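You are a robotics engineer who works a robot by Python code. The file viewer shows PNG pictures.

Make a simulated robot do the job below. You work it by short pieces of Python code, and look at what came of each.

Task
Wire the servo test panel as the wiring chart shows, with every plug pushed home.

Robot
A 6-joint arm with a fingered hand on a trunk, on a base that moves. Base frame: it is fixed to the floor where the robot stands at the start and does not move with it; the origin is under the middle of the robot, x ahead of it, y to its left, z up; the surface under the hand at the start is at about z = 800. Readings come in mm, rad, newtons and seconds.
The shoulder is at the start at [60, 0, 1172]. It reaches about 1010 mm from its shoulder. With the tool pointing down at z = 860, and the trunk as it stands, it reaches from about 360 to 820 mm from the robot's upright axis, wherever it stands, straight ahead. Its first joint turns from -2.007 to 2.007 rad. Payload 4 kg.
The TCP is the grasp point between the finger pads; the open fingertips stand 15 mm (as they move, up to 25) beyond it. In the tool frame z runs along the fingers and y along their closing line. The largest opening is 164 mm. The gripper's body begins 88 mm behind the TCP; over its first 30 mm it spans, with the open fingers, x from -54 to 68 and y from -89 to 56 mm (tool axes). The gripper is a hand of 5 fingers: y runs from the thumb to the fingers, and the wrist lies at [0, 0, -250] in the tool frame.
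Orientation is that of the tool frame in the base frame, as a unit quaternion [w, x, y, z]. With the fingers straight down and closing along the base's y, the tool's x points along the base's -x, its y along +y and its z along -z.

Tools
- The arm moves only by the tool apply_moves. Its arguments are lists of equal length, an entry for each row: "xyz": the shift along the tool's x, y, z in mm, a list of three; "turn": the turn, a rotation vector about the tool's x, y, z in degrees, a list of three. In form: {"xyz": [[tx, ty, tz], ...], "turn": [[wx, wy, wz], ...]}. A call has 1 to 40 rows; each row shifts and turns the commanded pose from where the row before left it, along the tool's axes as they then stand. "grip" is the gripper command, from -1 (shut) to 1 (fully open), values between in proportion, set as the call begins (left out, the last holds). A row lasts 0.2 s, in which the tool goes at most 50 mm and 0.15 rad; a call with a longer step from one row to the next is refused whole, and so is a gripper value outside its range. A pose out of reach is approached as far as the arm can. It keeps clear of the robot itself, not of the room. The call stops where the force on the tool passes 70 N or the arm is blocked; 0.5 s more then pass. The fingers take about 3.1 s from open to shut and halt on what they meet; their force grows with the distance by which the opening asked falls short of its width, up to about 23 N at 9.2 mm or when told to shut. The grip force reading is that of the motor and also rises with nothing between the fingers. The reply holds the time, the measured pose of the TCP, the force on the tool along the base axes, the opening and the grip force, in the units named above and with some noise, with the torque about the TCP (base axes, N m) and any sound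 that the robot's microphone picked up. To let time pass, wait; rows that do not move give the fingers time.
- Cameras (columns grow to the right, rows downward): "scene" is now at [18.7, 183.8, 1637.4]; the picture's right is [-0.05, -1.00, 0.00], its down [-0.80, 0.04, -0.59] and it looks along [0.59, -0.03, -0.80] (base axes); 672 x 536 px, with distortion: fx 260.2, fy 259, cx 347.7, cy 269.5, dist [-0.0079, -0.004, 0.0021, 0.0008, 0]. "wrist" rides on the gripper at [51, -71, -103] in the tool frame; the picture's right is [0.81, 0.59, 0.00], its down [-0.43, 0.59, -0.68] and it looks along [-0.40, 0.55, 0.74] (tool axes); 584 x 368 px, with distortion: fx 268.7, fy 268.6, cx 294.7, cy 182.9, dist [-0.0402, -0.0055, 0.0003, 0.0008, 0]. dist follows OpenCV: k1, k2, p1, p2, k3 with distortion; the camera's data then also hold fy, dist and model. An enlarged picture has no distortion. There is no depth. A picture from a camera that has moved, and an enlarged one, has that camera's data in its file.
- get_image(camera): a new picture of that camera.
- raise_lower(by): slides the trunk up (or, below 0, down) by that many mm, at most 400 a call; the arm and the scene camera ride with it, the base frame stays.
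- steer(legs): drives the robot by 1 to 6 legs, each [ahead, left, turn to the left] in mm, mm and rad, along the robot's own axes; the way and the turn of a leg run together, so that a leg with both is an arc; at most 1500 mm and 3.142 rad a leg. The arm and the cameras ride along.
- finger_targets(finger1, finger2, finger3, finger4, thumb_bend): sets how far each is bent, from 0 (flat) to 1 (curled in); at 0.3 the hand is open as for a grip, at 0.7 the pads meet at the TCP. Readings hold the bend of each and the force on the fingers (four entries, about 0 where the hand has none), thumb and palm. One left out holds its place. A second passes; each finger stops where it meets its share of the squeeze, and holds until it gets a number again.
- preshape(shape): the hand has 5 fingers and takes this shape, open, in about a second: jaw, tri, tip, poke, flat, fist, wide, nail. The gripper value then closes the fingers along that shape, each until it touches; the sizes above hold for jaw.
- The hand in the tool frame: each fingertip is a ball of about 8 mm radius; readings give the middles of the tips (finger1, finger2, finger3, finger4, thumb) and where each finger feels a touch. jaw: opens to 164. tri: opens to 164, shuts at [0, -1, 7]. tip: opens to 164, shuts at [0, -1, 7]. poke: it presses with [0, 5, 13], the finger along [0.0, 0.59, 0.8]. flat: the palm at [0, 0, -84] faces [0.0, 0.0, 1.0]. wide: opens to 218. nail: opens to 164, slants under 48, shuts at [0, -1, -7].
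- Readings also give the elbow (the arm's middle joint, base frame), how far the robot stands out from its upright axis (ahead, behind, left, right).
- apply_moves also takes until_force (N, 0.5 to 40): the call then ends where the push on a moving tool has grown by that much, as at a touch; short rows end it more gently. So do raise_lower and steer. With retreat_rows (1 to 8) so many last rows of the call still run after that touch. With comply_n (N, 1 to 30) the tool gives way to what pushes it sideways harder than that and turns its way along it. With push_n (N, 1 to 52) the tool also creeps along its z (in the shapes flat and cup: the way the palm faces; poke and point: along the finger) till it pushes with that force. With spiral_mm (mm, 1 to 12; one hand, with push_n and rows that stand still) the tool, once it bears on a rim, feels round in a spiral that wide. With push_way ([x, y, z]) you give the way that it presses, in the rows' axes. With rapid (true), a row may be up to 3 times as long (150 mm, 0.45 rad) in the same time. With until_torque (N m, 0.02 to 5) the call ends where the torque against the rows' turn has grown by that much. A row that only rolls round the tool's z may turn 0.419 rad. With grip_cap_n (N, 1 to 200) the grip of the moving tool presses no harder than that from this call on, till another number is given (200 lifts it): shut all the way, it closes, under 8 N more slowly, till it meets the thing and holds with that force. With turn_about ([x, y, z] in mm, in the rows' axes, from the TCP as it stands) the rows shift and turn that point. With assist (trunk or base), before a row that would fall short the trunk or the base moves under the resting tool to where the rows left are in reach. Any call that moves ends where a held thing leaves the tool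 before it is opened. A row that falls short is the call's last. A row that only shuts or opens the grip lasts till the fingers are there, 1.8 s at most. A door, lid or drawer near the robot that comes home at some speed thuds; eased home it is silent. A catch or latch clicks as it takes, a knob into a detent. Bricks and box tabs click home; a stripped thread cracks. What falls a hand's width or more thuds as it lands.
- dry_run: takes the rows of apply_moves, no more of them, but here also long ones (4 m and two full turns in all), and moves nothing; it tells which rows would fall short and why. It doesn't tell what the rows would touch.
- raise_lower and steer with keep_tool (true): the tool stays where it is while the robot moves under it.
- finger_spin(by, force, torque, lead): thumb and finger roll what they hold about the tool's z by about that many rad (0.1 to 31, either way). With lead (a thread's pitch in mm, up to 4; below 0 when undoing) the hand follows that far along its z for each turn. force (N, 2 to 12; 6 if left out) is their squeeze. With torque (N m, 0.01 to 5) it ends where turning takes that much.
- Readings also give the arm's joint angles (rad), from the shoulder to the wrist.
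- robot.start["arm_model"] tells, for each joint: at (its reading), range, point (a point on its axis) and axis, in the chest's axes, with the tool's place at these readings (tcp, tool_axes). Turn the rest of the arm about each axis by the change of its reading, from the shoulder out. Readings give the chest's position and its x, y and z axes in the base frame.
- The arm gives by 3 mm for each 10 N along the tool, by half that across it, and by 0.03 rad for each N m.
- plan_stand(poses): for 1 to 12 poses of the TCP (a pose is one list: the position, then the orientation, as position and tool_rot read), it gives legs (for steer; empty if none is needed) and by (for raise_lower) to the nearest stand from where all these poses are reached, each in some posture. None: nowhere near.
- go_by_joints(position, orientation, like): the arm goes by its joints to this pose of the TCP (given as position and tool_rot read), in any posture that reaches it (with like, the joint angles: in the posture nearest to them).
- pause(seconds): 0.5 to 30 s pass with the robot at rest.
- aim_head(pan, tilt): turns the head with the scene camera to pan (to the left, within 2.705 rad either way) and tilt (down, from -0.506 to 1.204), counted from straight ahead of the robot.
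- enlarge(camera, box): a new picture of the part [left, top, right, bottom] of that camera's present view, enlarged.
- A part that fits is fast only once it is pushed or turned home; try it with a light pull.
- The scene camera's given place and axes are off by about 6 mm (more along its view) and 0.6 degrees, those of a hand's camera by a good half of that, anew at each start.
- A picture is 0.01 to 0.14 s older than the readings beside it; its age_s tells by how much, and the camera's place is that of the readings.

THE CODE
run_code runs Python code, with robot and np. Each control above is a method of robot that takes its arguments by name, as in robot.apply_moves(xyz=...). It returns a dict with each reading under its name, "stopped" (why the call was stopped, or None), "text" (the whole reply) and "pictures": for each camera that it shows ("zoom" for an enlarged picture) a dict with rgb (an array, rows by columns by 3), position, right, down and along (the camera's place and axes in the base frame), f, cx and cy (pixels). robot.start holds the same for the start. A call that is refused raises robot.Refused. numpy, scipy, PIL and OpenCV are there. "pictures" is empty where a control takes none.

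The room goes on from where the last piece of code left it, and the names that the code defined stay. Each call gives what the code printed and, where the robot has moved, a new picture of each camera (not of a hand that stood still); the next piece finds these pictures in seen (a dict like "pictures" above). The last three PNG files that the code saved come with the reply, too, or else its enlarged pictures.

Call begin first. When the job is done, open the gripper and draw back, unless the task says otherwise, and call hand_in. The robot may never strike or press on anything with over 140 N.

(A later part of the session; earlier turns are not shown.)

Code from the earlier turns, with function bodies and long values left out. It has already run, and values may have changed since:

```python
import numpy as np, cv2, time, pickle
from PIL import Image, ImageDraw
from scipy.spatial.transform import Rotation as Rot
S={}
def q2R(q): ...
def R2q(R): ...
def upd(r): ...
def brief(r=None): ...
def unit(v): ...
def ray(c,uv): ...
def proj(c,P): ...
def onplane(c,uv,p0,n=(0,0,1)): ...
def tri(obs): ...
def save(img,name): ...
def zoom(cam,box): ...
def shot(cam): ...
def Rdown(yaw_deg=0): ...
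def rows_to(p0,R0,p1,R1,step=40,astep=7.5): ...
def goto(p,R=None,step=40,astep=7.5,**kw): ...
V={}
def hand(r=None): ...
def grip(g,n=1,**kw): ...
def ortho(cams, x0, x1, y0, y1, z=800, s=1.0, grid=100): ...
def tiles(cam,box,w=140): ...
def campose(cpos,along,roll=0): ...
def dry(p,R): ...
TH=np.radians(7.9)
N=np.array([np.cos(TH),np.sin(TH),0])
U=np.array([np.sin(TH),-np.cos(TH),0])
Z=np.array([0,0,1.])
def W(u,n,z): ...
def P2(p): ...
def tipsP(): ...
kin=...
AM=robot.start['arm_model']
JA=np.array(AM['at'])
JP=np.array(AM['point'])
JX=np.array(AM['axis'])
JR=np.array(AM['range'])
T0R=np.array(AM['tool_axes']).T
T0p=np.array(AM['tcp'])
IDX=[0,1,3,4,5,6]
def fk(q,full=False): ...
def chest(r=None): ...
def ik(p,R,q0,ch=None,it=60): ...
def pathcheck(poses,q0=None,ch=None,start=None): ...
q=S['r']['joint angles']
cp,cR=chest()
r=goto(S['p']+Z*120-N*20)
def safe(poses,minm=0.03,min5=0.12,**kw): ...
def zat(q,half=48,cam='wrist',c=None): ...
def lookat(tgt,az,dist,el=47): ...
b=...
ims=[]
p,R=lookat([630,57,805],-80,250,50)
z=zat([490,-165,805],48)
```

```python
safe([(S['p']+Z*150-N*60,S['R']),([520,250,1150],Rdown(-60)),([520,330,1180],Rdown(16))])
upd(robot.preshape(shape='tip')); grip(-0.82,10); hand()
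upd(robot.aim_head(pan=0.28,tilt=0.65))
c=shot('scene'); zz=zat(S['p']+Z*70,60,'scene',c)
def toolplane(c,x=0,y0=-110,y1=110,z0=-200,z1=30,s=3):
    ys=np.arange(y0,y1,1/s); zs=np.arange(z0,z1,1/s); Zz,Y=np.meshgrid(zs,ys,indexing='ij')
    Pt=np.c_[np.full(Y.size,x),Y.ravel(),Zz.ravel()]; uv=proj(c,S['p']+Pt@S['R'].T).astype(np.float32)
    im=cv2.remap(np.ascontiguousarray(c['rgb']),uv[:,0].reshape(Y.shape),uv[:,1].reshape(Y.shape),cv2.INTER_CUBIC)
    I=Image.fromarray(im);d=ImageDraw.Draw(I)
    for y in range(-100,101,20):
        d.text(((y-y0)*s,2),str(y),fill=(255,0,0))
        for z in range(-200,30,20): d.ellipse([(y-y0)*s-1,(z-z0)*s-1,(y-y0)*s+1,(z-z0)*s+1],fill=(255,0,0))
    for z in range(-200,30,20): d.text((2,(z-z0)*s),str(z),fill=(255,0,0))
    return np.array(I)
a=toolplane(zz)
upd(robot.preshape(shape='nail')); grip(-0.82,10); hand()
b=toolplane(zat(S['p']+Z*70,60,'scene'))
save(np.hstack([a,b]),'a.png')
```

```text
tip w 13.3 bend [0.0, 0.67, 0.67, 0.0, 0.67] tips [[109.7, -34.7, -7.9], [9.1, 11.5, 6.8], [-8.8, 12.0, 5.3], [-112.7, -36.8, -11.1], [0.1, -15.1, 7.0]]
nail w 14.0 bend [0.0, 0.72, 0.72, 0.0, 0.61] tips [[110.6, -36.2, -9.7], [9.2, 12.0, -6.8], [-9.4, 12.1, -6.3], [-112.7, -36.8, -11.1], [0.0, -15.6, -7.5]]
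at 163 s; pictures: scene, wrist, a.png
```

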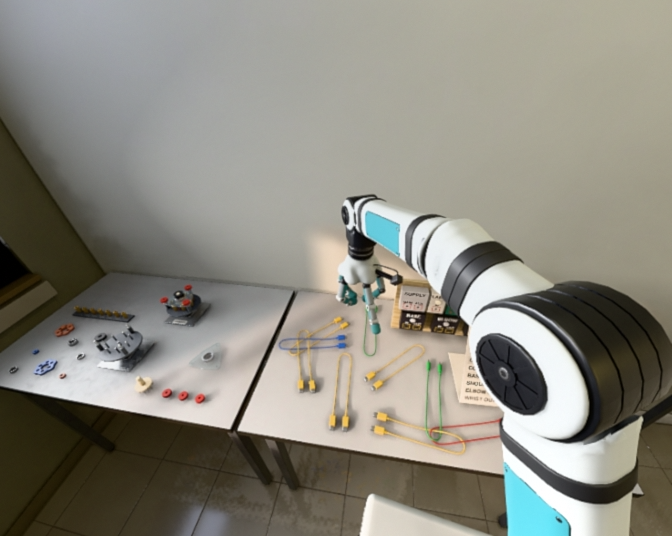

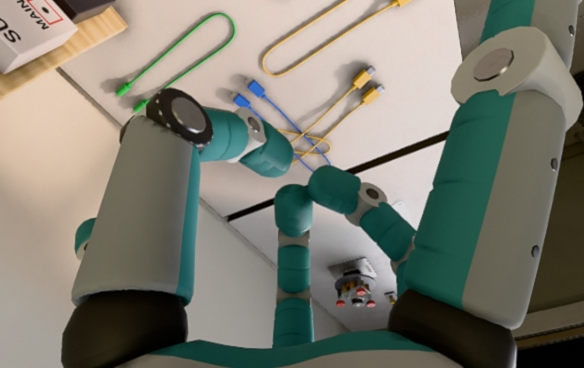

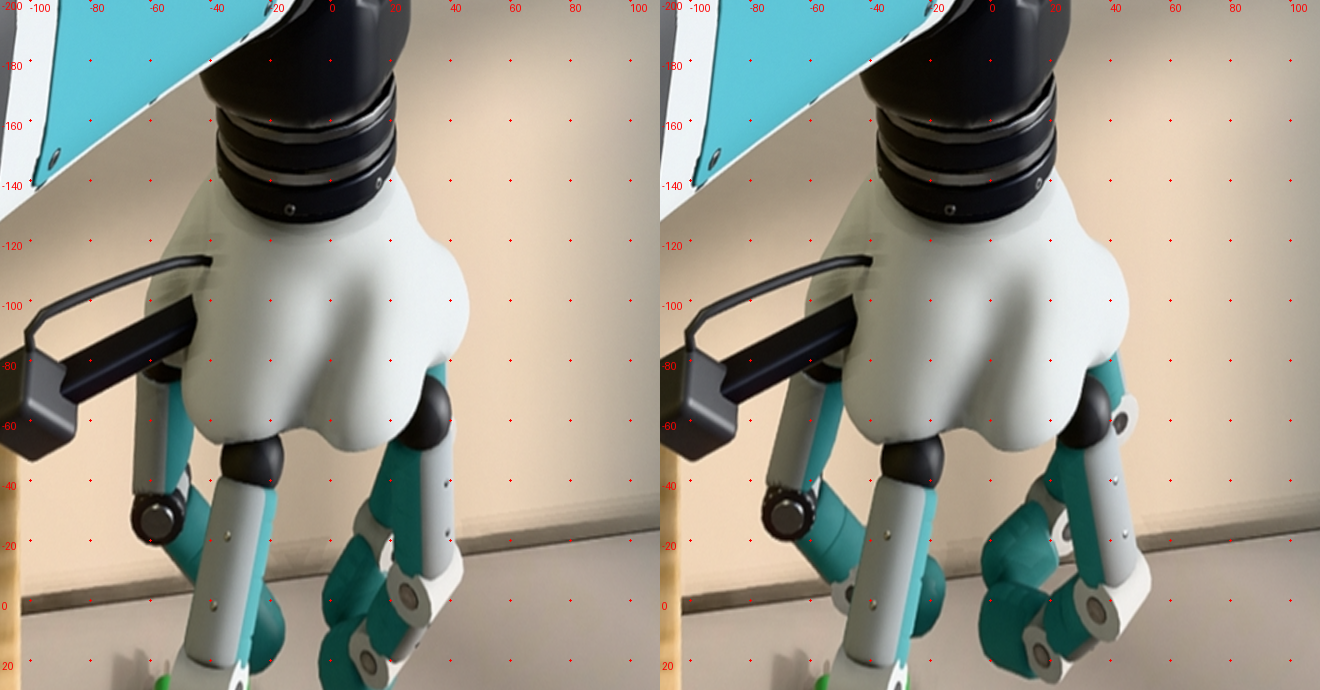

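```python
rt=unit([0.8093,0.5874,0]); al=unit([-0.3972,0.5482,0.736]); dn=np.cross(al,rt)
CT=dict(position=np.array([51,-71,-103.]),right=rt,down=dn,along=al,f=268.7,fy=268.6,cx=294.7,cy=182.9,dist=np.array([-0.0402,-0.0055,0.0003,0.0008,0]))
for n,uv in dict(tipshut_kn=(237,163),tipshut_dj=(286,156),nail_kn=(187,113),nail_dj=(254,124),open_kn=(117,74),jaw16_kn=(795-584,136),jaw16_dj=(854-584,133),poke_kn=(257,919-736),poke_dj=(289,893-736)).items():
    print(n,onplane(CT,uv,(9,0,0),(1,0,0)))
def ft(wait=1,**kw):
    r=upd(robot.finger_targets(**kw))
    if wait: r=upd(robot.pause(seconds=wait))
    return r
upd(robot.preshape(shape='jaw')); upd(robot.pause(seconds=2))
for b in [0.5,0.6,0.65,0.7,0.75,0.8,0.85,0.9,0.95,1.0]:
    ft(finger2=b); print(b,S['r']['bend'][1],S['r']['fingertips'][1],np.hypot(*S['r']['fingertips'][1][:2]).round(1))
ft(finger2=0.3,wait=3)
for b in [0.5,0.6,0.65,0.7,0.75,0.8,0.85,0.9,0.95,1.0]:
    ft(thumb_bend=b); print(b,S['r']['bend'][4],S['r']['fingertips'][4])
```

```text
tipshut_kn [  9.    -41.605 -41.769]
tipshut_dj [  9.    -19.124 -14.179]
nail_kn [  9.    -60.459 -40.211]
nail_dj [  9.    -38.61  -15.568]
open_kn [  9.    -76.532 -47.304]
jaw16_kn [  9.    -52.047 -40.544]
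jaw16_dj [  9.    -29.869 -10.472]
poke_kn [  9.    -32.709 -42.531]
poke_dj [  9.    -17.1   -12.693]
0.5 0.5 [29.1, 40.2, 7.1] 49.6
0.6 0.6 [16.5, 23.2, 7.1] 28.5
0.65 0.65 [11.0, 15.2, 7.6] 18.8
0.7 0.7 [5.5, 5.5, 5.8] 7.8
0.75 0.75 [-1.3, -1.5, -0.8] 2.0
0.8 0.8 [-4.3, -6.3, -7.5] 7.6
0.85 0.85 [-8.6, -11.0, -17.5] 14.0
0.9 0.9 [-11.1, -15.3, -26.8] 18.9
0.95 0.95 [-12.7, -16.9, -37.0] 21.1
1.0 1.0 [-12.2, -17.5, -46.5] 21.3
0.5 0.39 [0.3, -49.8, 7.3]
0.6 0.61 [0.2, -26.8, 5.0]
0.65 0.65 [0.0, -17.6, 5.6]
0.7 0.7 [0.9, -8.2, 6.1]
0.75 0.74 [0.3, 0.6, 1.3]
0.8 0.8 [-0.4, 8.6, -5.4]
0.85 0.84 [-0.9, 16.3, -14.2]
0.9 0.89 [-0.6, 20.0, -20.4]
0.95 0.95 [-0.1, 25.1, -27.9]
1.0 0.99 [-0.2, 27.9, -35.7]
at 209 s; pictures: scene, wrist
```

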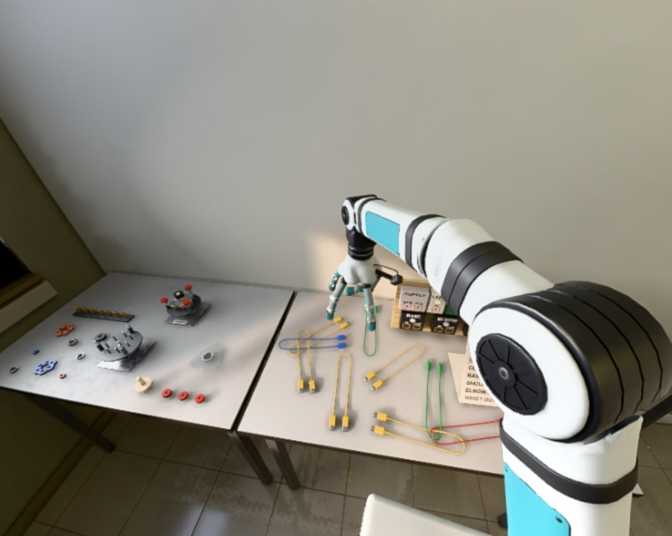

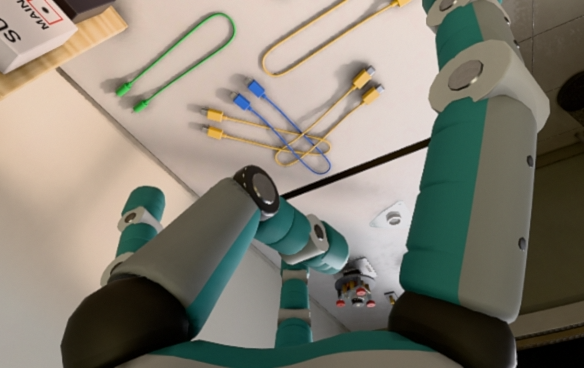

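```python
upd(robot.preshape(shape='jaw'))
safe([([480,0,1220],Rdown(-20))])
upd(robot.aim_head(pan=-2.7,tilt=0.85)); ca=shot('scene'); za=zoom('scene',[230,170,430,330])
upd(robot.raise_lower(by=230)); cb=shot('scene'); zb=zoom('scene',[230,190,430,350])
save(np.hstack([za['rgb'],zb['rgb']]),'a.png')
```

```text
at 219 s; pictures: scene, wrist, a.png
```

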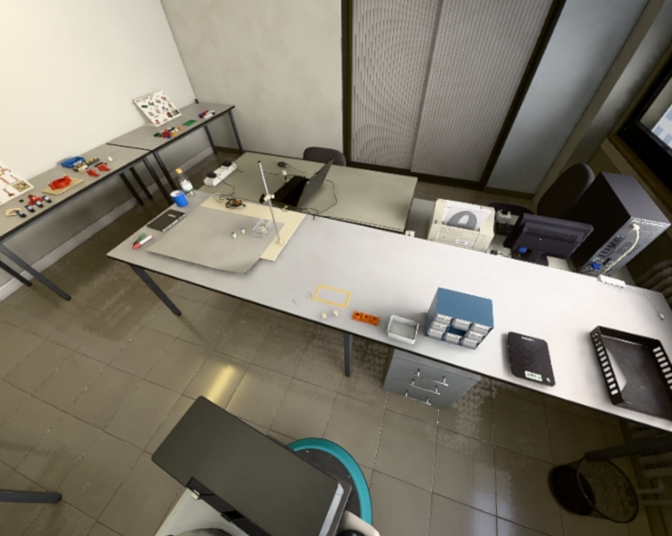

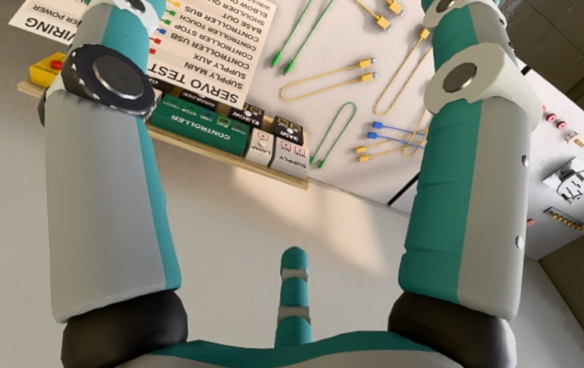

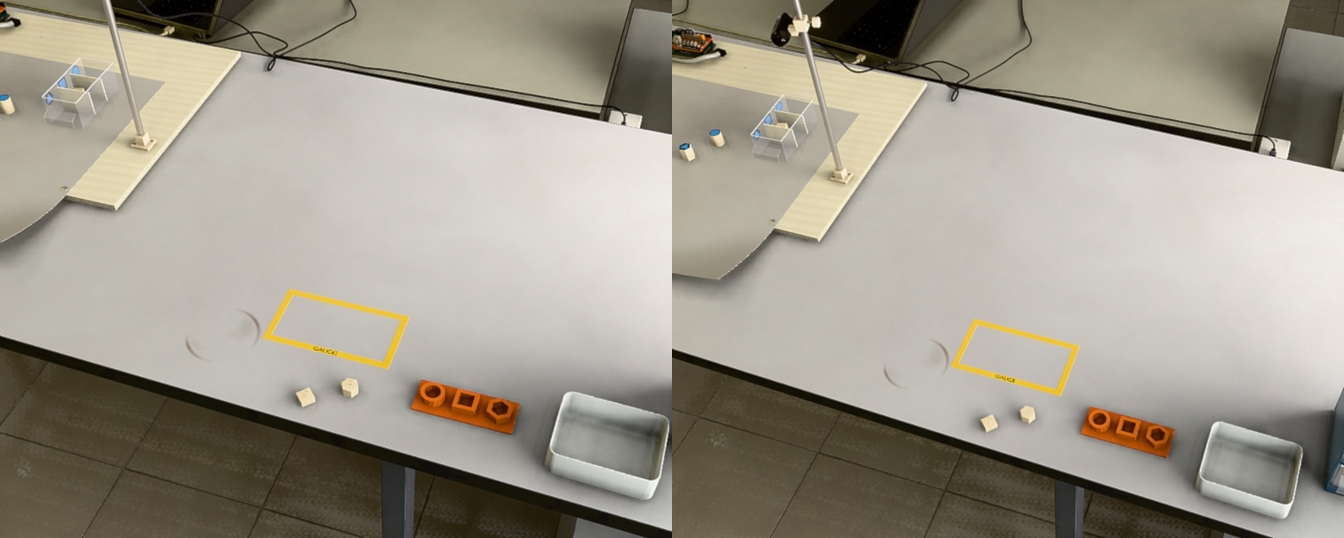

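```python
for a,b in [((290,290),(975-672,320)),((409,318),(1079-672,346)),((265,336),(952-672,365)),((388,369),(1062-672,396))]:
    print(tri([(za,a),(zb,b)]))
save(ortho([cb,zb],-1500,-400,-1100,600,800,0.6),'a.png')
```

```text
(array([-861.037, -361.204,  750.973]), array([0.4, 0.4]))
(array([-894.85 , -188.095,  738.318]), array([0.19, 0.19]))
(array([-766.382, -347.43 ,  753.98 ]), array([0.97, 0.97]))
(array([-789.343, -169.286,  750.492]), array([0.88, 0.88]))
at 219 s; pictures: a.png
```

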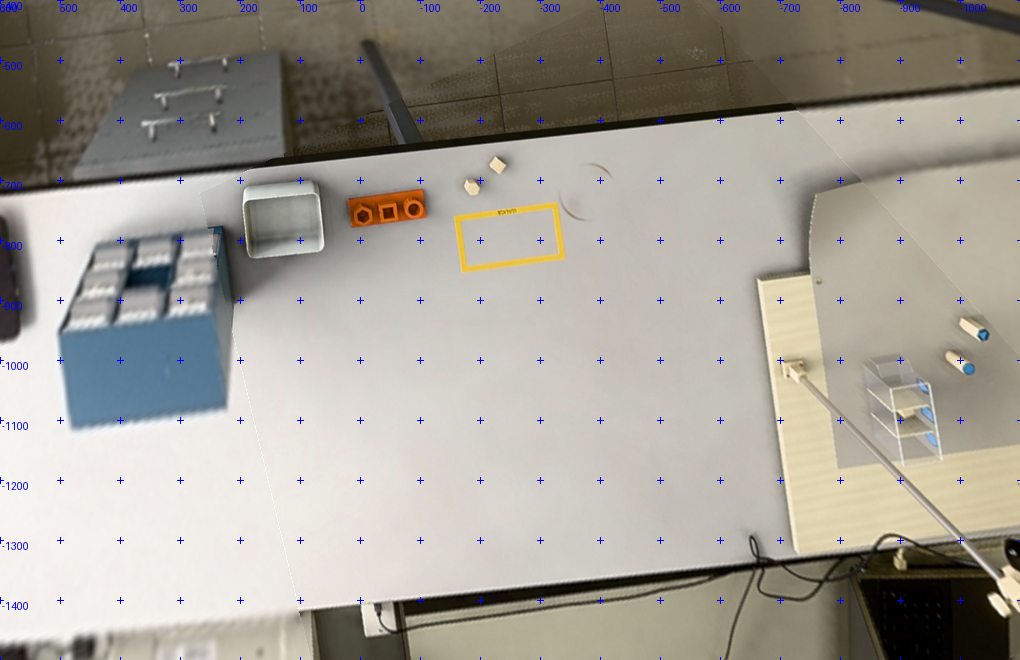

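```python
def base(): return np.array(S['r']['robot x, y, heading'],float)
def drive(x,y,h,**kw):
    b=base(); dh=(h-b[2]+np.pi)%(2*np.pi)-np.pi; c,s=np.cos(b[2]),np.sin(b[2]); d=np.array([x-b[0],y-b[1]])
    legs=[]
    if abs(dh)<0.03:
        legs=[[c*d[0]+s*d[1],-s*d[0]+c*d[1],dh]]
    else:
        if np.linalg.norm(d)>3: legs.append([c*d[0]+s*d[1],-s*d[0]+c*d[1],0])
        legs.append([0,0,dh])
    r=upd(robot.steer(legs=[[float(v) for v in l] for l in legs],**kw))
    if r['stopped']: print('STEER STOP',r['stopped'])
    return r
def stand(u,n,h=0,**kw):
    p=W(u,n,0); return drive(p[0],p[1],TH+h,**kw)
def Rp(yaw=0): return Rdown(np.degrees(TH)+yaw)
upd(robot.aim_head(pan=-0.25,tilt=0.93))
stand(430,-770); print(base(),P2(np.r_[base()[:2],0]))
# tool y along +N when yaw=-90
p=W(432,-150,1180); safe([(p,Rp(-90))]); brief(); print(S['r']['joint angles'])
V['ch1']=shot('wrist')
```

```text
[  70.3   -297.       0.126] [ 430.809 -773.251    0.   ]
t 226.5 p [686.9, -213.7, 1179.2] q [-0.001, 0.657, 0.754, 0.001] F [0.3, 0.2, 0.4] T [-0.01, -0.01, 0.0] w 163.8 gf 0.1 ff [0.0, 0.1, 0.1, 0.1, 0.0, 0.1] stop None
[-0.007, 0.597, 0.0, 1.703, 0.003, 0.84, -0.005]
at 226 s; pictures: scene, wrist
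```

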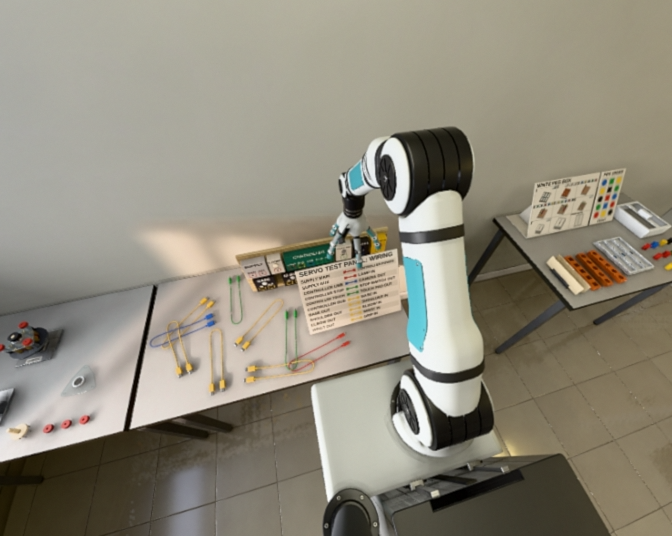

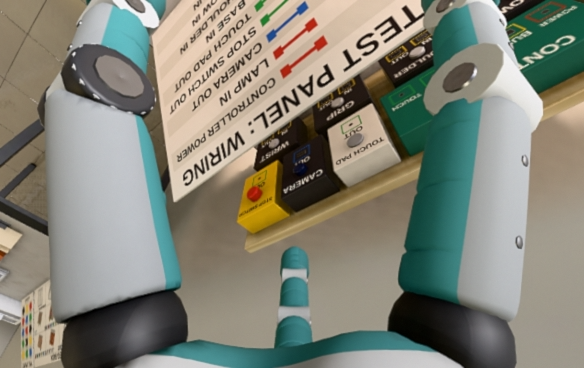

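```python
z1=zoom('wrist',[150,130,280,212]); 
print(P2(onplane(V['ch1'],[(174,201),(300,112),(425,22)],1064)))
safe([(W(432,-150,1110),Rp(-90))]); V['ch2']=shot('wrist')
c=shot('scene'); V['ch_scene']=c; V['ch_scene_z']=zoom('scene',[285,235,425,345])
```

```text
[[ 633.269 -120.332 1064.   ]
 [ 446.147 -125.989 1064.   ]
 [ 331.22  -131.93  1064.   ]]
at 227 s; pictures: scene, wrist, 233_zoom.png, 237_zoom.png
```

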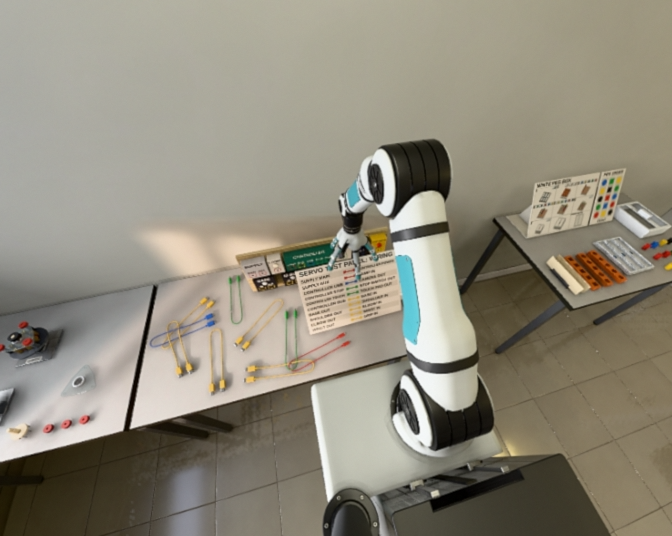

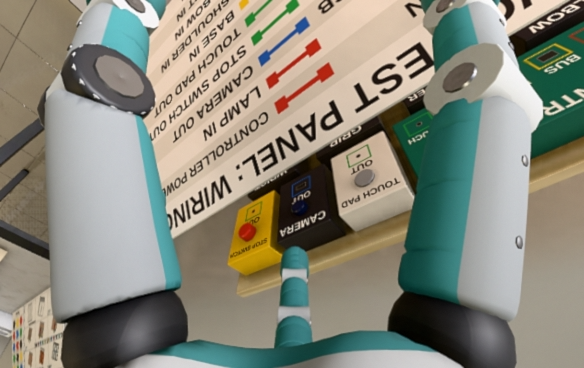

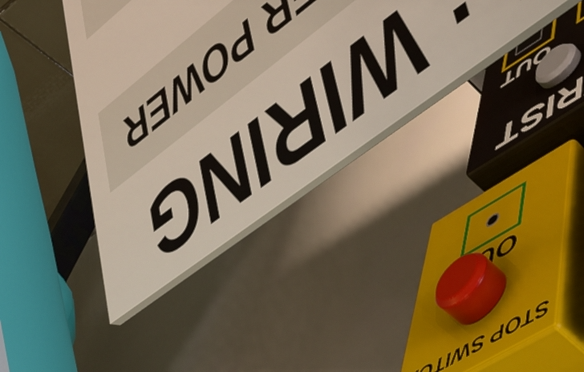

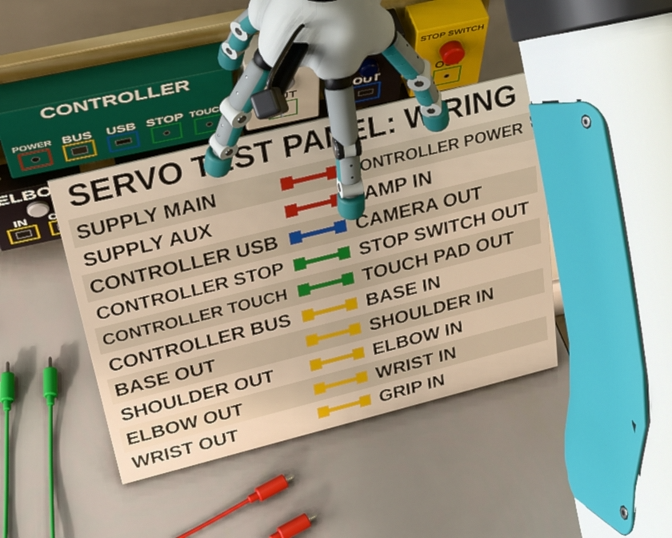

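```python
for zt in [1055,1060,1065,1070]:
    a=P2(onplane(V['ch1'],[(174,201),(300,112),(425,22)],zt)); b=P2(onplane(V['ch2'],[(172,238),(300,162),(423,91)],zt))
    print(zt,np.polyval(np.polyfit(a[:,0],a[:,1],1),430),np.polyval(np.polyfit(b[:,0],b[:,1],1),430),a[0,0],np.polyfit(b[:,0],b[:,1],1)[0])
zc=V['ch_scene_z']
print(P2(onplane(zc,[(124,484),(557,366)],801)),P2(onplane(zc,[(47,183)],1062)))
def tilt(R,axis,deg): return Rot.from_rotvec(unit(axis)*np.radians(deg)).as_matrix()@R
def gw(w): return w/82.-1
upd(robot.preshape(shape='tip')); grip(gw(50),8); hand()
Rc=tilt(Rp(-90+1.5),U,-20); print(Rc[:,2]@N)
```

```text
1055 -123.79327117655487 -117.50248153766077 643.6310160577226 0.016419807552634544
1060 -125.9059987700462 -120.72639693079586 637.8742885570703 0.01641980755263454
1065 -128.0187263635373 -123.95031232393094 632.117561056418 0.016419807552634648
1070 -130.1314539570286 -127.17422771706607 626.3608335557657 0.016419807552634943
[[ 225.563 -284.112  801.   ]
 [ 645.307 -273.821  801.   ]] [ 220.05  -133.632 1062.   ]
tip w 50.5 bend [0.0, 0.58, 0.58, 0.0, 0.58] tips [[113.1, -35.7, -10.5], [18.6, 26.1, 5.9], [-18.9, 25.8, 5.9], [-112.5, -36.0, -9.8], [0.0, -32.2, 5.8]]
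-0.3420201433256687
at 232 s; pictures: scene, wrist
```

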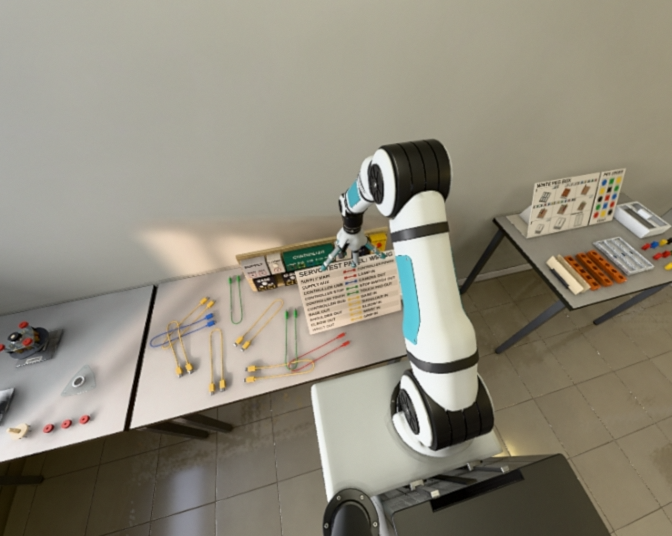

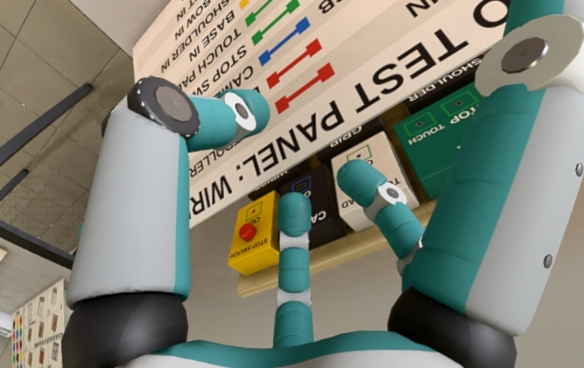

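```python
Rc=tilt(Rp(-90+1.3),U,-22); sl=unit(-N*np.sin(np.radians(30.5))-Z*np.cos(np.radians(30.5)))
edge=W(432,-125,1060)
pg=edge+sl*38-Rc[:,2]*7
safe([(pg-sl*65,Rc)]); brief(); print(S['r']['joint angles'])
safe([(pg,Rc)],until_force=4,step=10); brief()
r=grip(-1,10,grip_cap_n=200); brief(); hand(); print(r['text'][-400:])
```

```text
t 233.6 p [730.3, -208.0, 1090.3] q [-0.127, 0.636, 0.748, -0.145] F [-0.8, -0.6, -0.8] T [0.01, -0.02, 0.01] w 50.5 gf 0.1 ff [0.0, 0.1, 0.1, 0.0, 0.0, 0.0] stop None
[-0.01, 1.141, 0.0, 1.009, -0.003, 1.377, -0.023]
t 236.7 p [697.2, -210.1, 1032.0] q [-0.126, 0.636, 0.748, -0.145] F [0.6, -0.2, -0.3] T [0.02, -0.01, -0.02] w 50.5 gf 0.0 ff [0.0, 0.0, 0.0, 0.1, 0.1, 0.0] stop None
t 240.8 p [697.2, -210.0, 1031.6] q [-0.126, 0.635, 0.748, -0.145] F [0.1, -0.6, 0.0] T [-0.05, -0.04, 0.03] w 0.7 gf 23.2 ff [0.0, 0.0, 21.6, 0.0, 20.4, 0.1] stop None
tip w 0.7 bend [0.26, 0.7, 0.69, 0.21, 0.69] tips [[89.6, -28.9, 5.1], [6.5, 4.8, 6.9], [-5.2, 4.3, 9.1], [-96.0, -30.8, 2.4], [0.3, -7.9, 4.7]]
 -0.005, 1.215, -0.021]
elbow: [466.7, -243.5, 1510.1]
joints allow a turn about the tool's z of: [2.967, -2.967]
trunk travel left (down, up): [-929.0, 61.0]
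robot x, y, heading: [70.3, -296.9, 0.124]
stands out: [777.0, 327.0, 308.0, 308.0]
chest position: [76.1, -296.8, 1400.3]
chest axes: [[0.992, 0.1259, -0.0025], [-0.1259, 0.992, -0.0009], [0.0024, 0.0012, 1.0]]
head pan, tilt: [-0.25, 0.93]
at 241 s; pictures: scene, wrist
```

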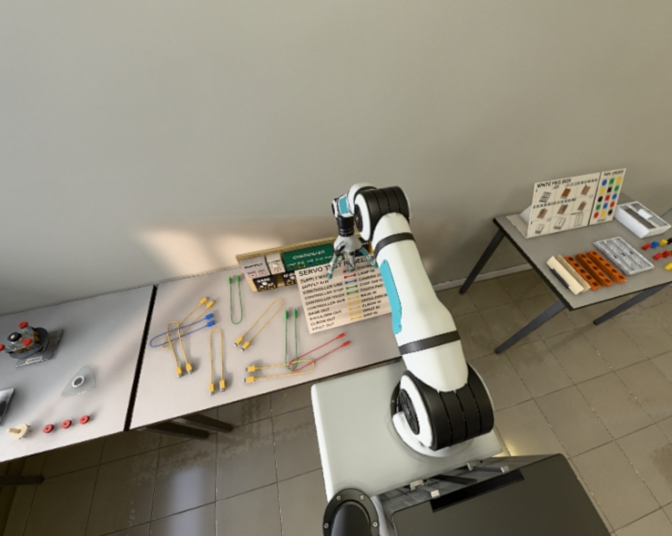

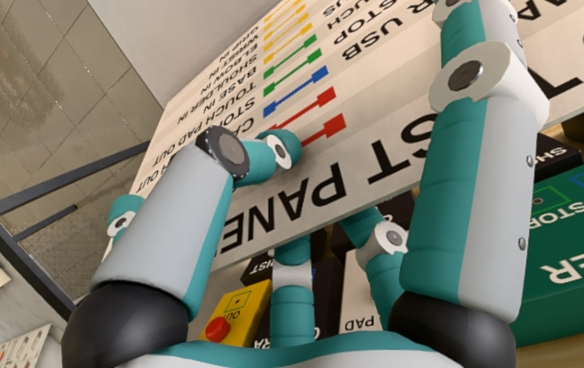

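```python
za=zoom('wrist',[230,100,350,176])
p0=S['p'].copy()
r=goto(p0-N*4+Z*2.5,step=1,until_force=6); brief(); hand()
r=upd(robot.pause(seconds=1)); brief()
zb=zoom('wrist',[230,100,350,176])
save(np.hstack([za['rgb'],zb['rgb']]),'a.png')
```

```text
t 242.8 p [693.6, -210.8, 1034.4] q [-0.126, 0.636, 0.748, -0.145] F [-0.5, 0.0, -1.0] T [-0.01, -0.05, 0.03] w 0.5 gf 23.2 ff [0.0, 15.3, 21.9, 0.0, 21.1, 0.1] stop None
tip w 0.5 bend [0.26, 0.7, 0.69, 0.21, 0.69] tips [[89.6, -28.9, 5.1], [6.5, 4.8, 6.9], [-5.2, 4.3, 9.1], [-96.0, -30.8, 2.4], [0.1, -7.9, 5.6]]
t 243.8 p [693.6, -211.0, 1034.7] q [-0.126, 0.636, 0.748, -0.145] F [0.4, -0.5, -2.0] T [-0.01, -0.04, 0.02] w 0.5 gf 23.0 ff [0.1, 15.2, 21.3, 0.0, 21.6, 0.0] stop None
at 244 s; pictures: scene, wrist, a.png
```

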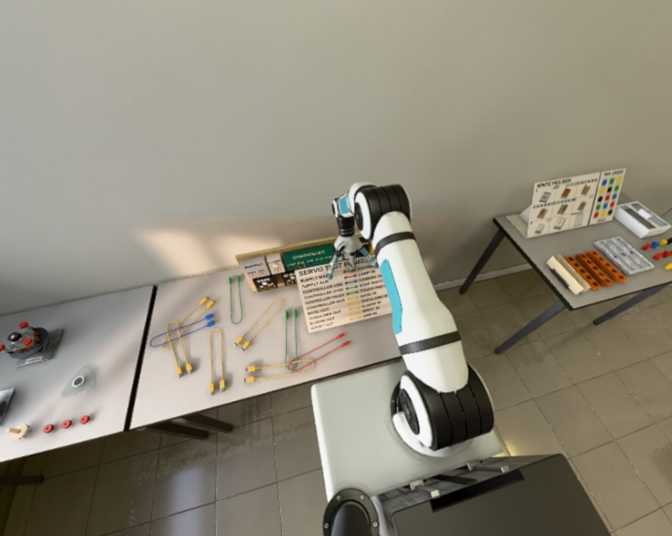

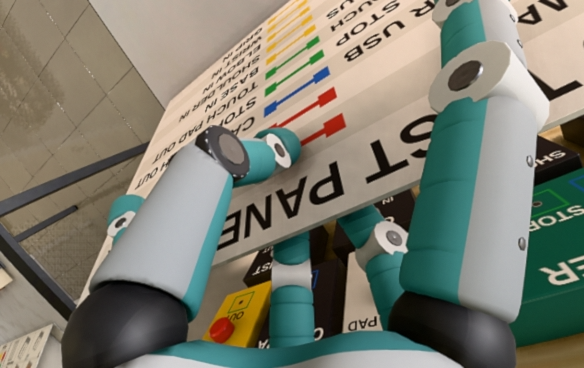

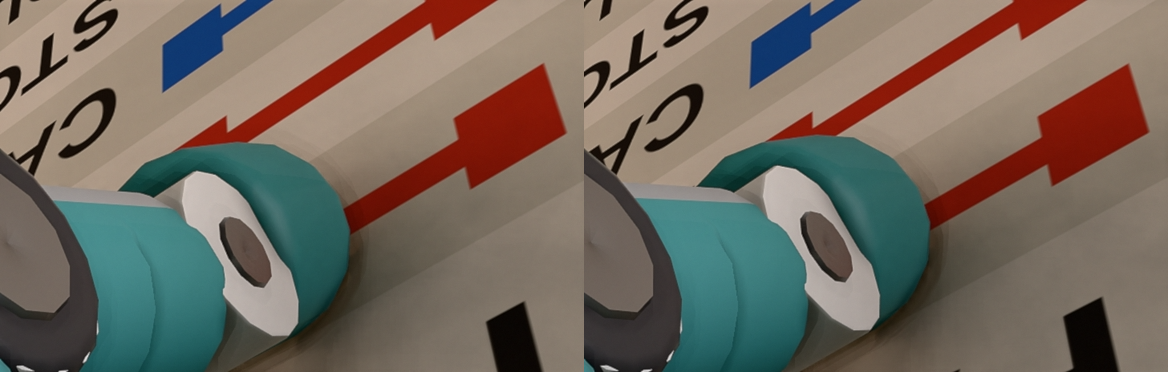

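```python
def rot_about(p,R,c,axis,deg):
    M=Rot.from_rotvec(unit(axis)*np.radians(deg)).as_matrix(); return c+M@(p-c),M@R
hinge=W(432,-279,800)
print(P2(rot_about(S['p'],S['R'],hinge,U,14)[0]))
p0,R0=S['p'].copy(),S['R'].copy()
for d in [3.5,7,10.5,14]:
    p,R=rot_about(p0,R0,hinge,U,d); r=goto(p,R,step=4,until_force=10); brief()
    if r['stopped']: break
r=goto(S['p']+Z*15,step=3,until_force=15); r=upd(robot.pause(seconds=1)); brief(); hand()
z=zoom('scene',[255,215,425,350])
```

```text
[ 431.295 -204.834 1060.377]
t 245.2 p [678.8, -212.9, 1042.1] q [-0.105, 0.639, 0.752, -0.12] F [0.9, -0.1, -2.3] T [0.0, -0.04, 0.02] w 0.3 gf 22.8 ff [0.0, 15.7, 22.1, 0.0, 22.1, 0.0] stop None
t 246.6 p [665.2, -216.2, 1050.4] q [-0.089, 0.64, 0.756, -0.1] F [0.0, 0.0, -2.8] T [-0.03, 0.0, 0.0] w 0.0 gf 23.0 ff [0.1, 14.5, 21.0, 0.0, 20.5, 0.0] stop None
t 248.6 p [648.8, -216.4, 1054.9] q [-0.065, 0.646, 0.756, -0.076] F [0.4, -0.9, -1.0] T [0.0, -0.03, 0.0] w 0.0 gf 22.6 ff [0.1, 14.8, 21.1, 0.0, 20.9, 0.0] stop None
t 250.2 p [631.1, -218.5, 1059.8] q [-0.045, 0.644, 0.761, -0.055] F [0.7, 0.4, -2.8] T [-0.03, -0.04, 0.02] w 0.0 gf 23.0 ff [0.0, 0.1, 21.7, 0.1, 21.1, 0.1] stop None
t 252.5 p [633.7, -218.8, 1074.1] q [-0.046, 0.644, 0.761, -0.056] F [0.5, -0.4, -2.2] T [-0.02, -0.02, 0.0] w 0.0 gf 22.8 ff [0.0, 0.0, 21.7, 0.0, 20.9, 0.0] stop None
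tip w 0.0 bend [0.26, 0.7, 0.69, 0.21, 0.69] tips [[89.6, -28.9, 5.1], [5.6, 4.3, 5.4], [-4.7, 3.2, 9.3], [-96.0, -30.8, 2.4], [-0.1, -9.4, 7.1]]
at 252 s; pictures: scene, wrist, 257_zoom.png
```

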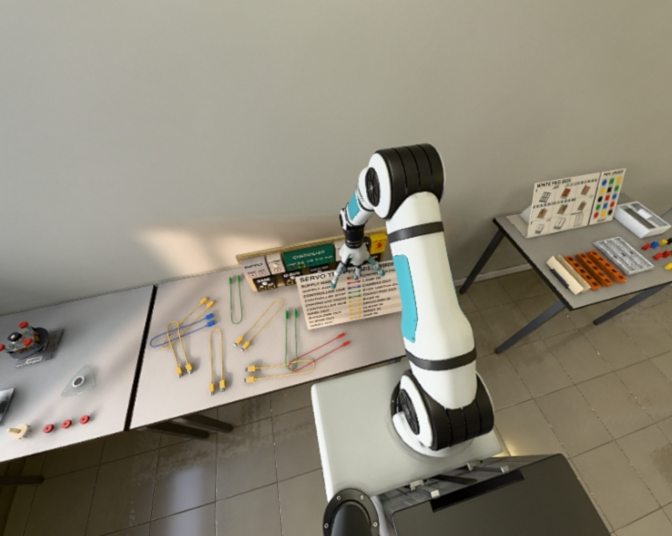

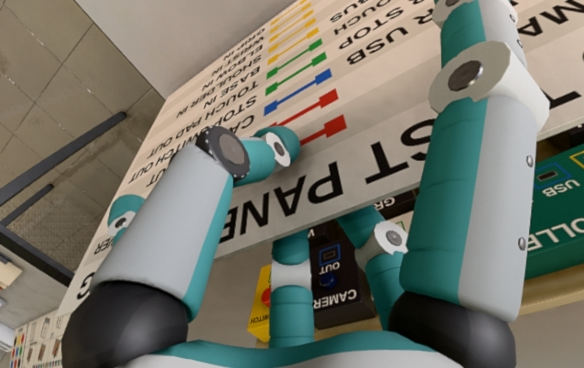

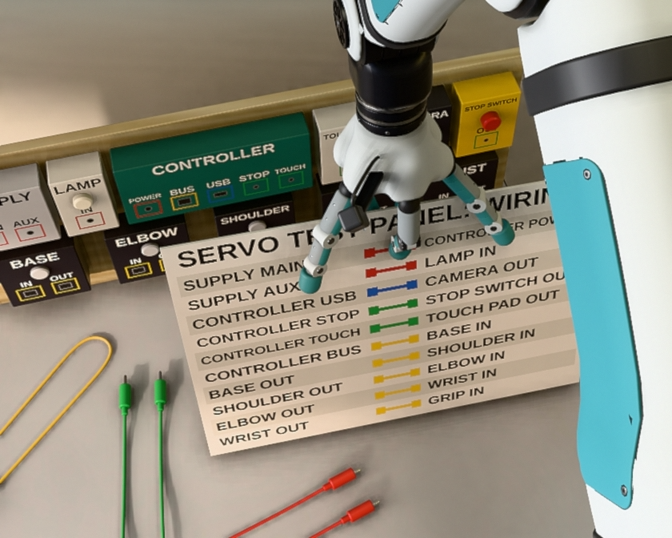

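```python
r=goto(S['p']+Z*60-N*50,step=8); r=goto(S['p']+Z*30-N*20,step=8); brief()
upd(robot.aim_head(pan=-0.3,tilt=0.9))
r=upd(robot.steer(legs=[[0,0,-1.5]])); brief(); print(base())
```

```text
t 256.1 p [562.8, -227.6, 1163.8] q [-0.045, 0.644, 0.761, -0.055] F [-0.7, 0.0, -3.0] T [0.01, 0.0, 0.0] w 0.0 gf 23.1 ff [0.1, 0.0, 21.5, 0.0, 20.8, 0.0] stop None
t 261.1 p [165.6, -785.8, 1165.1] q [-0.072, 0.992, 0.105, -0.009] F [-0.4, -0.1, -3.2] T [0.02, 0.05, 0.03] w 0.0 gf 22.9 ff [0.1, 0.0, 21.4, 0.0, 19.9, 0.0] stop None
[  72.6   -299.5     -1.394]
at 261 s; pictures: scene, wrist
```

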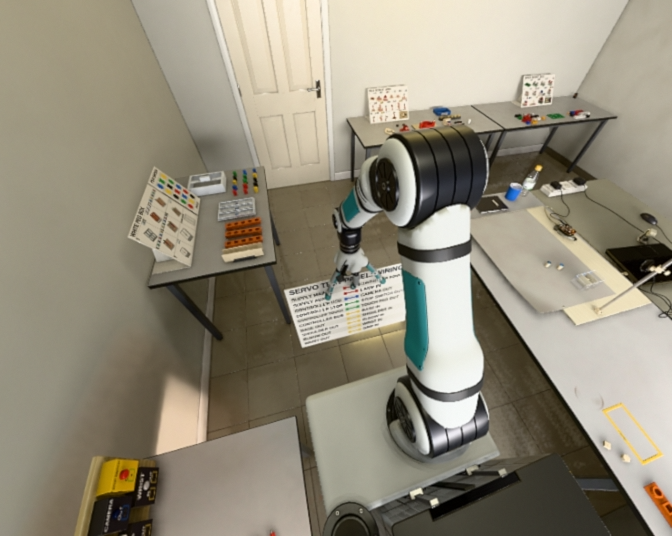

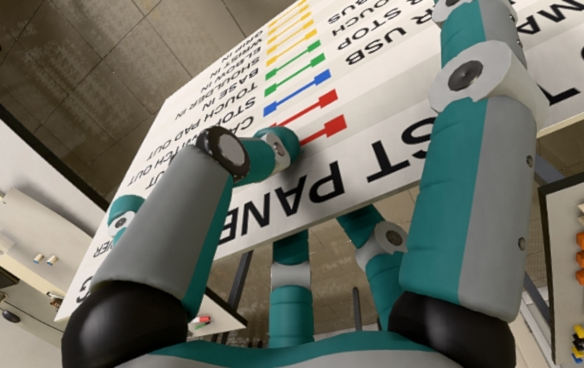

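```python
r=upd(robot.steer(legs=[[0,0,-3.01-base()[2]]])); brief()
r=drive(-260,-340,-3.01); brief(); print(base())
upd(robot.aim_head(pan=-0.2,tilt=0.9))
```

```text
t 266.1 p [-420.4, -362.0, 1163.7] q [-0.057, 0.757, -0.65, 0.046] F [1.0, -0.6, -3.0] T [0.02, 0.04, 0.0] w 0.0 gf 22.9 ff [0.0, 0.0, 21.7, 0.0, 20.1, 0.1] stop None
t 269.4 p [-744.6, -413.5, 1164.4] q [-0.056, 0.761, -0.645, 0.045] F [0.9, -0.2, -3.1] T [0.03, 0.03, -0.04] w 0.0 gf 22.4 ff [0.0, 0.0, 21.8, 0.1, 20.3, 0.1] stop None
[-253.6   -342.5     -3.015]
at 270 s; pictures: scene, wrist
```

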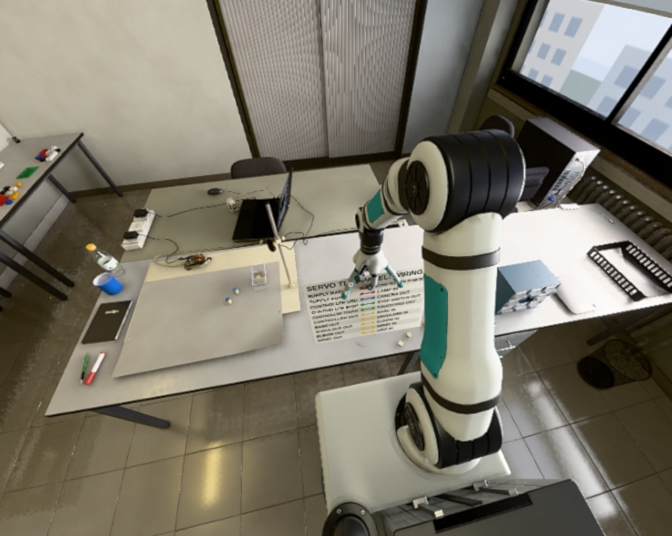

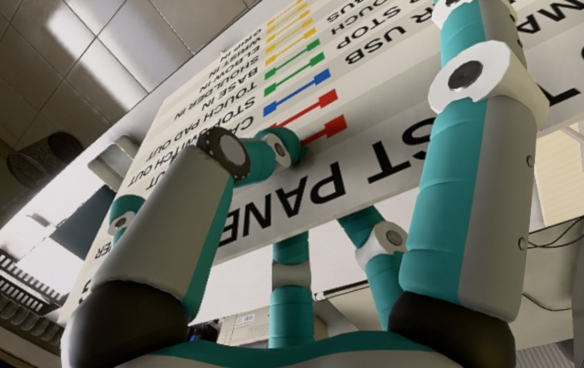

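```python
Fw=np.array([np.cos(base()[2]),np.sin(base()[2]),0]); Ur=np.array([Fw[1],-Fw[0],0])
safe([(S['p']+Fw*125+Ur*10,S['R'])],step=10)
safe([(np.r_[S['p'][:2],1050],S['R'])],step=10,until_force=3); brief(); print(S['r']['joint angles'])
z=zoom('scene',[275,215,445,350])
```

```text
t 278.6 p [-871.6, -419.1, 1051.7] q [-0.055, 0.761, -0.645, 0.045] F [-0.2, 0.7, -2.6] T [0.0, 0.03, 0.02] w 0.0 gf 23.4 ff [0.1, 0.0, 22.0, 0.1, 20.3, 0.0] stop None
[0.002, 0.922, 0.0, 1.518, -0.012, 0.845, -0.033]
at 279 s; pictures: scene, wrist, 270_zoom.png
```

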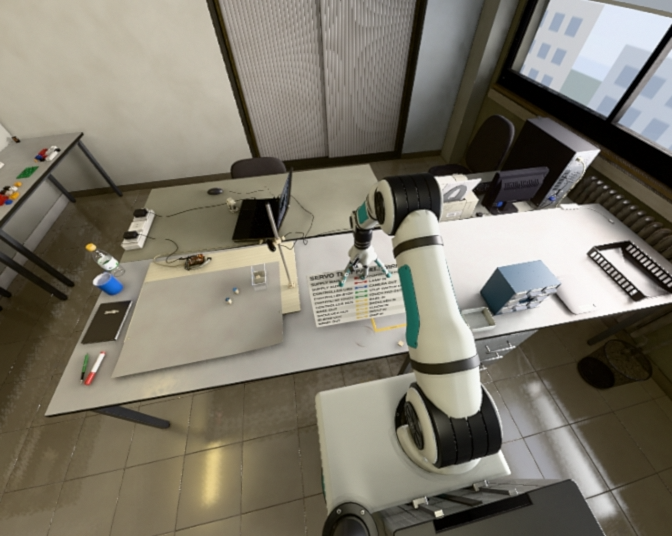

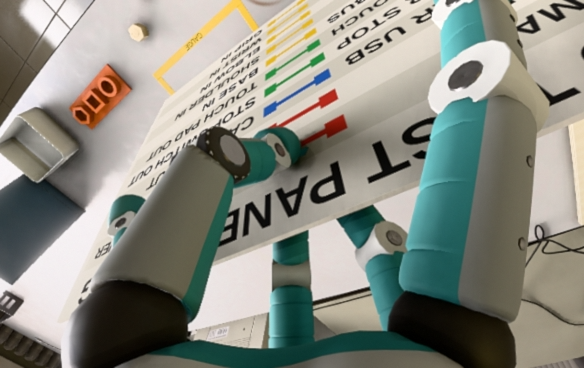

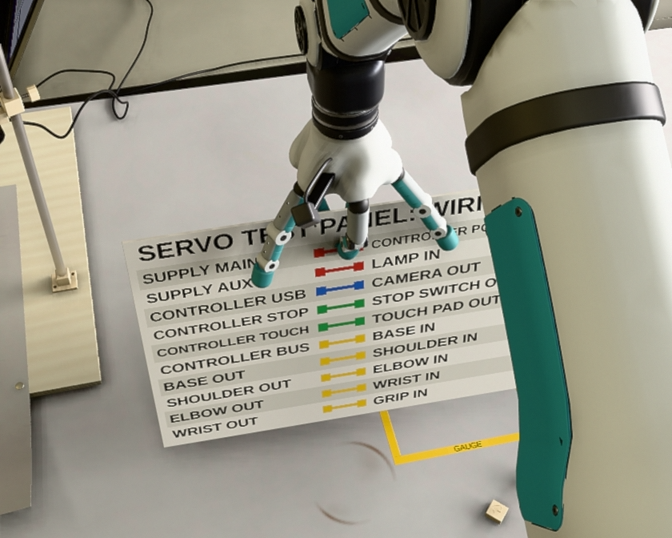

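```python
r=goto(S['p']-Z*70,step=2,until_force=2.0); brief()
r=upd(robot.pause(seconds=0.6)); brief()
```

```text
t 283.5 p [-870.0, -420.3, 1009.1] q [-0.056, 0.761, -0.645, 0.045] F [0.0, -0.7, -1.9] T [-0.02, 0.0, 0.01] w 0.0 gf 22.5 ff [0.0, 0.1, 22.2, 0.1, 20.5, 0.1] stop stopped in row 22: the force on the tool changed by as much as was asked; the commanded pose now lies on the row's line, as far along as the tool got
t 284.1 p [-871.0, -419.3, 1009.2] q [-0.056, 0.761, -0.645, 0.045] F [-0.2, 0.0, -2.1] T [-0.01, 0.02, -0.02] w 0.0 gf 23.3 ff [0.1, 0.1, 22.2, 0.0, 20.5, 0.0] stop None
at 284 s; pictures: scene, wrist
```

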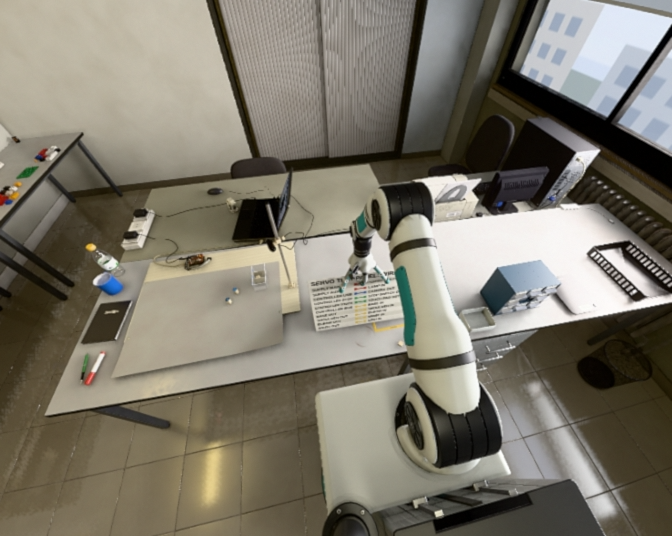

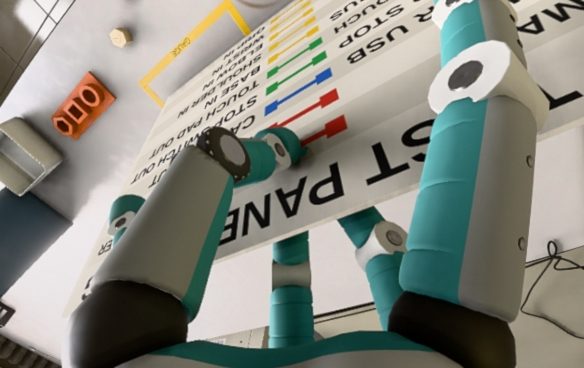

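```python
p0,R0=S['p'].copy(),S['R'].copy(); hinge=np.r_[(p0-Fw*72)[:2],750]
poses=[(rot_about(p0,R0,hinge,Ur,-d)[0],rot_about(p0,R0,hinge,Ur,-d*0.8)[1]) for d in [3.5,7,10.5,13,14.5]]
print(pathcheck(poses))
for p,R in poses:
    r=goto(p,R,step=3,until_force=5); brief()
    if r['stopped']: break
```

```text
(array([-0.   ,  1.407,  0.   ,  0.777, -0.01 ,  1.302, -0.034]), 0.11, 0.85)
t 285.8 p [-886.9, -421.3, 1004.6] q [-0.074, 0.76, -0.642, 0.062] F [-0.3, -1.0, -1.3] T [-0.01, -0.04, 0.02] w 0.0 gf 23.3 ff [0.0, 0.0, 22.6, 0.0, 20.9, 0.0] stop None
t 287.5 p [-899.8, -423.1, 999.5] q [-0.093, 0.758, -0.641, 0.079] F [-0.1, 0.1, -0.2] T [-0.01, 0.02, 0.0] w 0.0 gf 23.5 ff [0.0, 0.0, 22.6, 0.1, 21.4, 0.0] stop None
t 289.4 p [-919.6, -424.7, 991.3] q [-0.109, 0.754, -0.642, 0.091] F [-0.9, -1.0, 0.4] T [0.01, -0.03, 0.02] w 0.0 gf 23.2 ff [0.0, 0.0, 22.2, 0.0, 20.8, 0.1] stop None
t 290.7 p [-925.7, -426.9, 986.1] q [-0.126, 0.754, -0.636, 0.108] F [0.1, -0.2, -0.3] T [-0.04, -0.03, 0.0] w 0.0 gf 23.2 ff [0.0, 0.1, 22.4, 0.1, 21.0, 0.0] stop None
t 291.8 p [-933.2, -426.7, 983.2] q [-0.129, 0.749, -0.64, 0.111] F [-0.1, 0.8, -1.1] T [-0.01, -0.04, 0.0] w 0.0 gf 23.2 ff [0.0, 0.0, 22.6, 0.0, 21.3, 0.0] stop None
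at 292 s; pictures: scene, wrist
```

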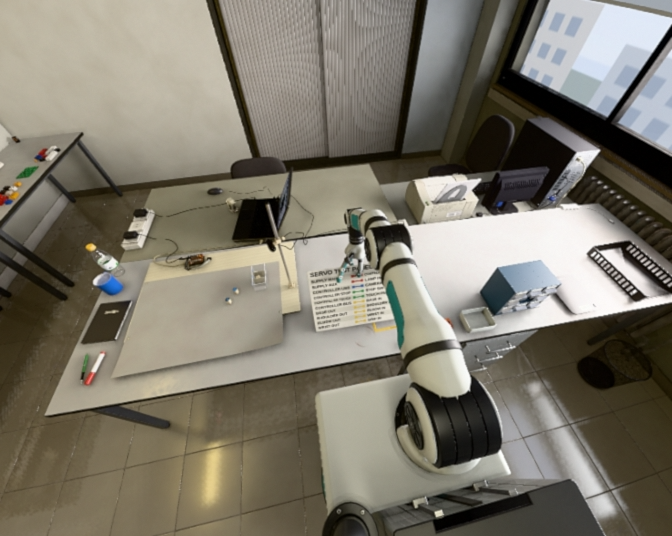

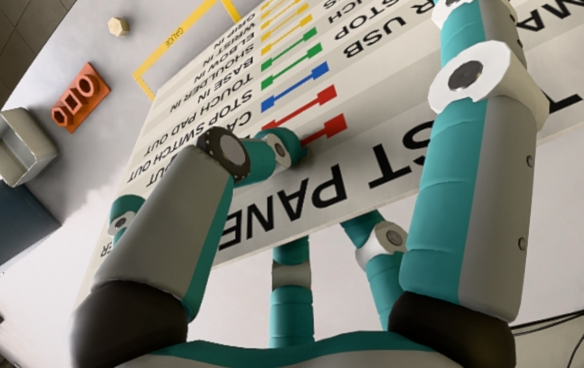

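```python
PARK=dict(p=S['p'].copy(),R=S['R'].copy(),base=base(),chest=S['r']['chest position'])
grip(gw(60),8); brief()
R1=tilt(S['R'],Ur,14)
safe([(S['p']+Z*30+Fw*14,tilt(S['R'],Ur,7)),(S['p']+Z*75+Fw*25,R1)],step=8); brief()
safe([(S['p']+Z*90-Fw*200,tilt(S['R'],Ur,6))]); brief()
```

```text
t 295.1 p [-933.7, -426.7, 982.5] q [-0.128, 0.751, -0.638, 0.111] F [-0.4, 0.0, -0.1] T [-0.01, 0.04, 0.02] w 59.4 gf 0.1 ff [0.1, 0.0, 0.0, 0.0, 0.1, 0.0] stop None
t 298.3 p [-958.1, -429.1, 1057.7] q [-0.038, 0.76, -0.648, 0.029] F [0.3, -0.5, -0.1] T [-0.01, 0.0, 0.02] w 59.7 gf 0.1 ff [0.0, 0.0, 0.1, 0.0, 0.1, 0.1] stop None
t 300.3 p [-759.1, -403.3, 1148.6] q [0.001, 0.762, -0.648, -0.004] F [0.6, 0.2, -0.1] T [0.0, 0.02, 0.01] w 59.7 gf 0.1 ff [0.0, 0.0, 0.0, 0.0, 0.0, 0.0] stop None
at 300 s; pictures: scene, wrist
```

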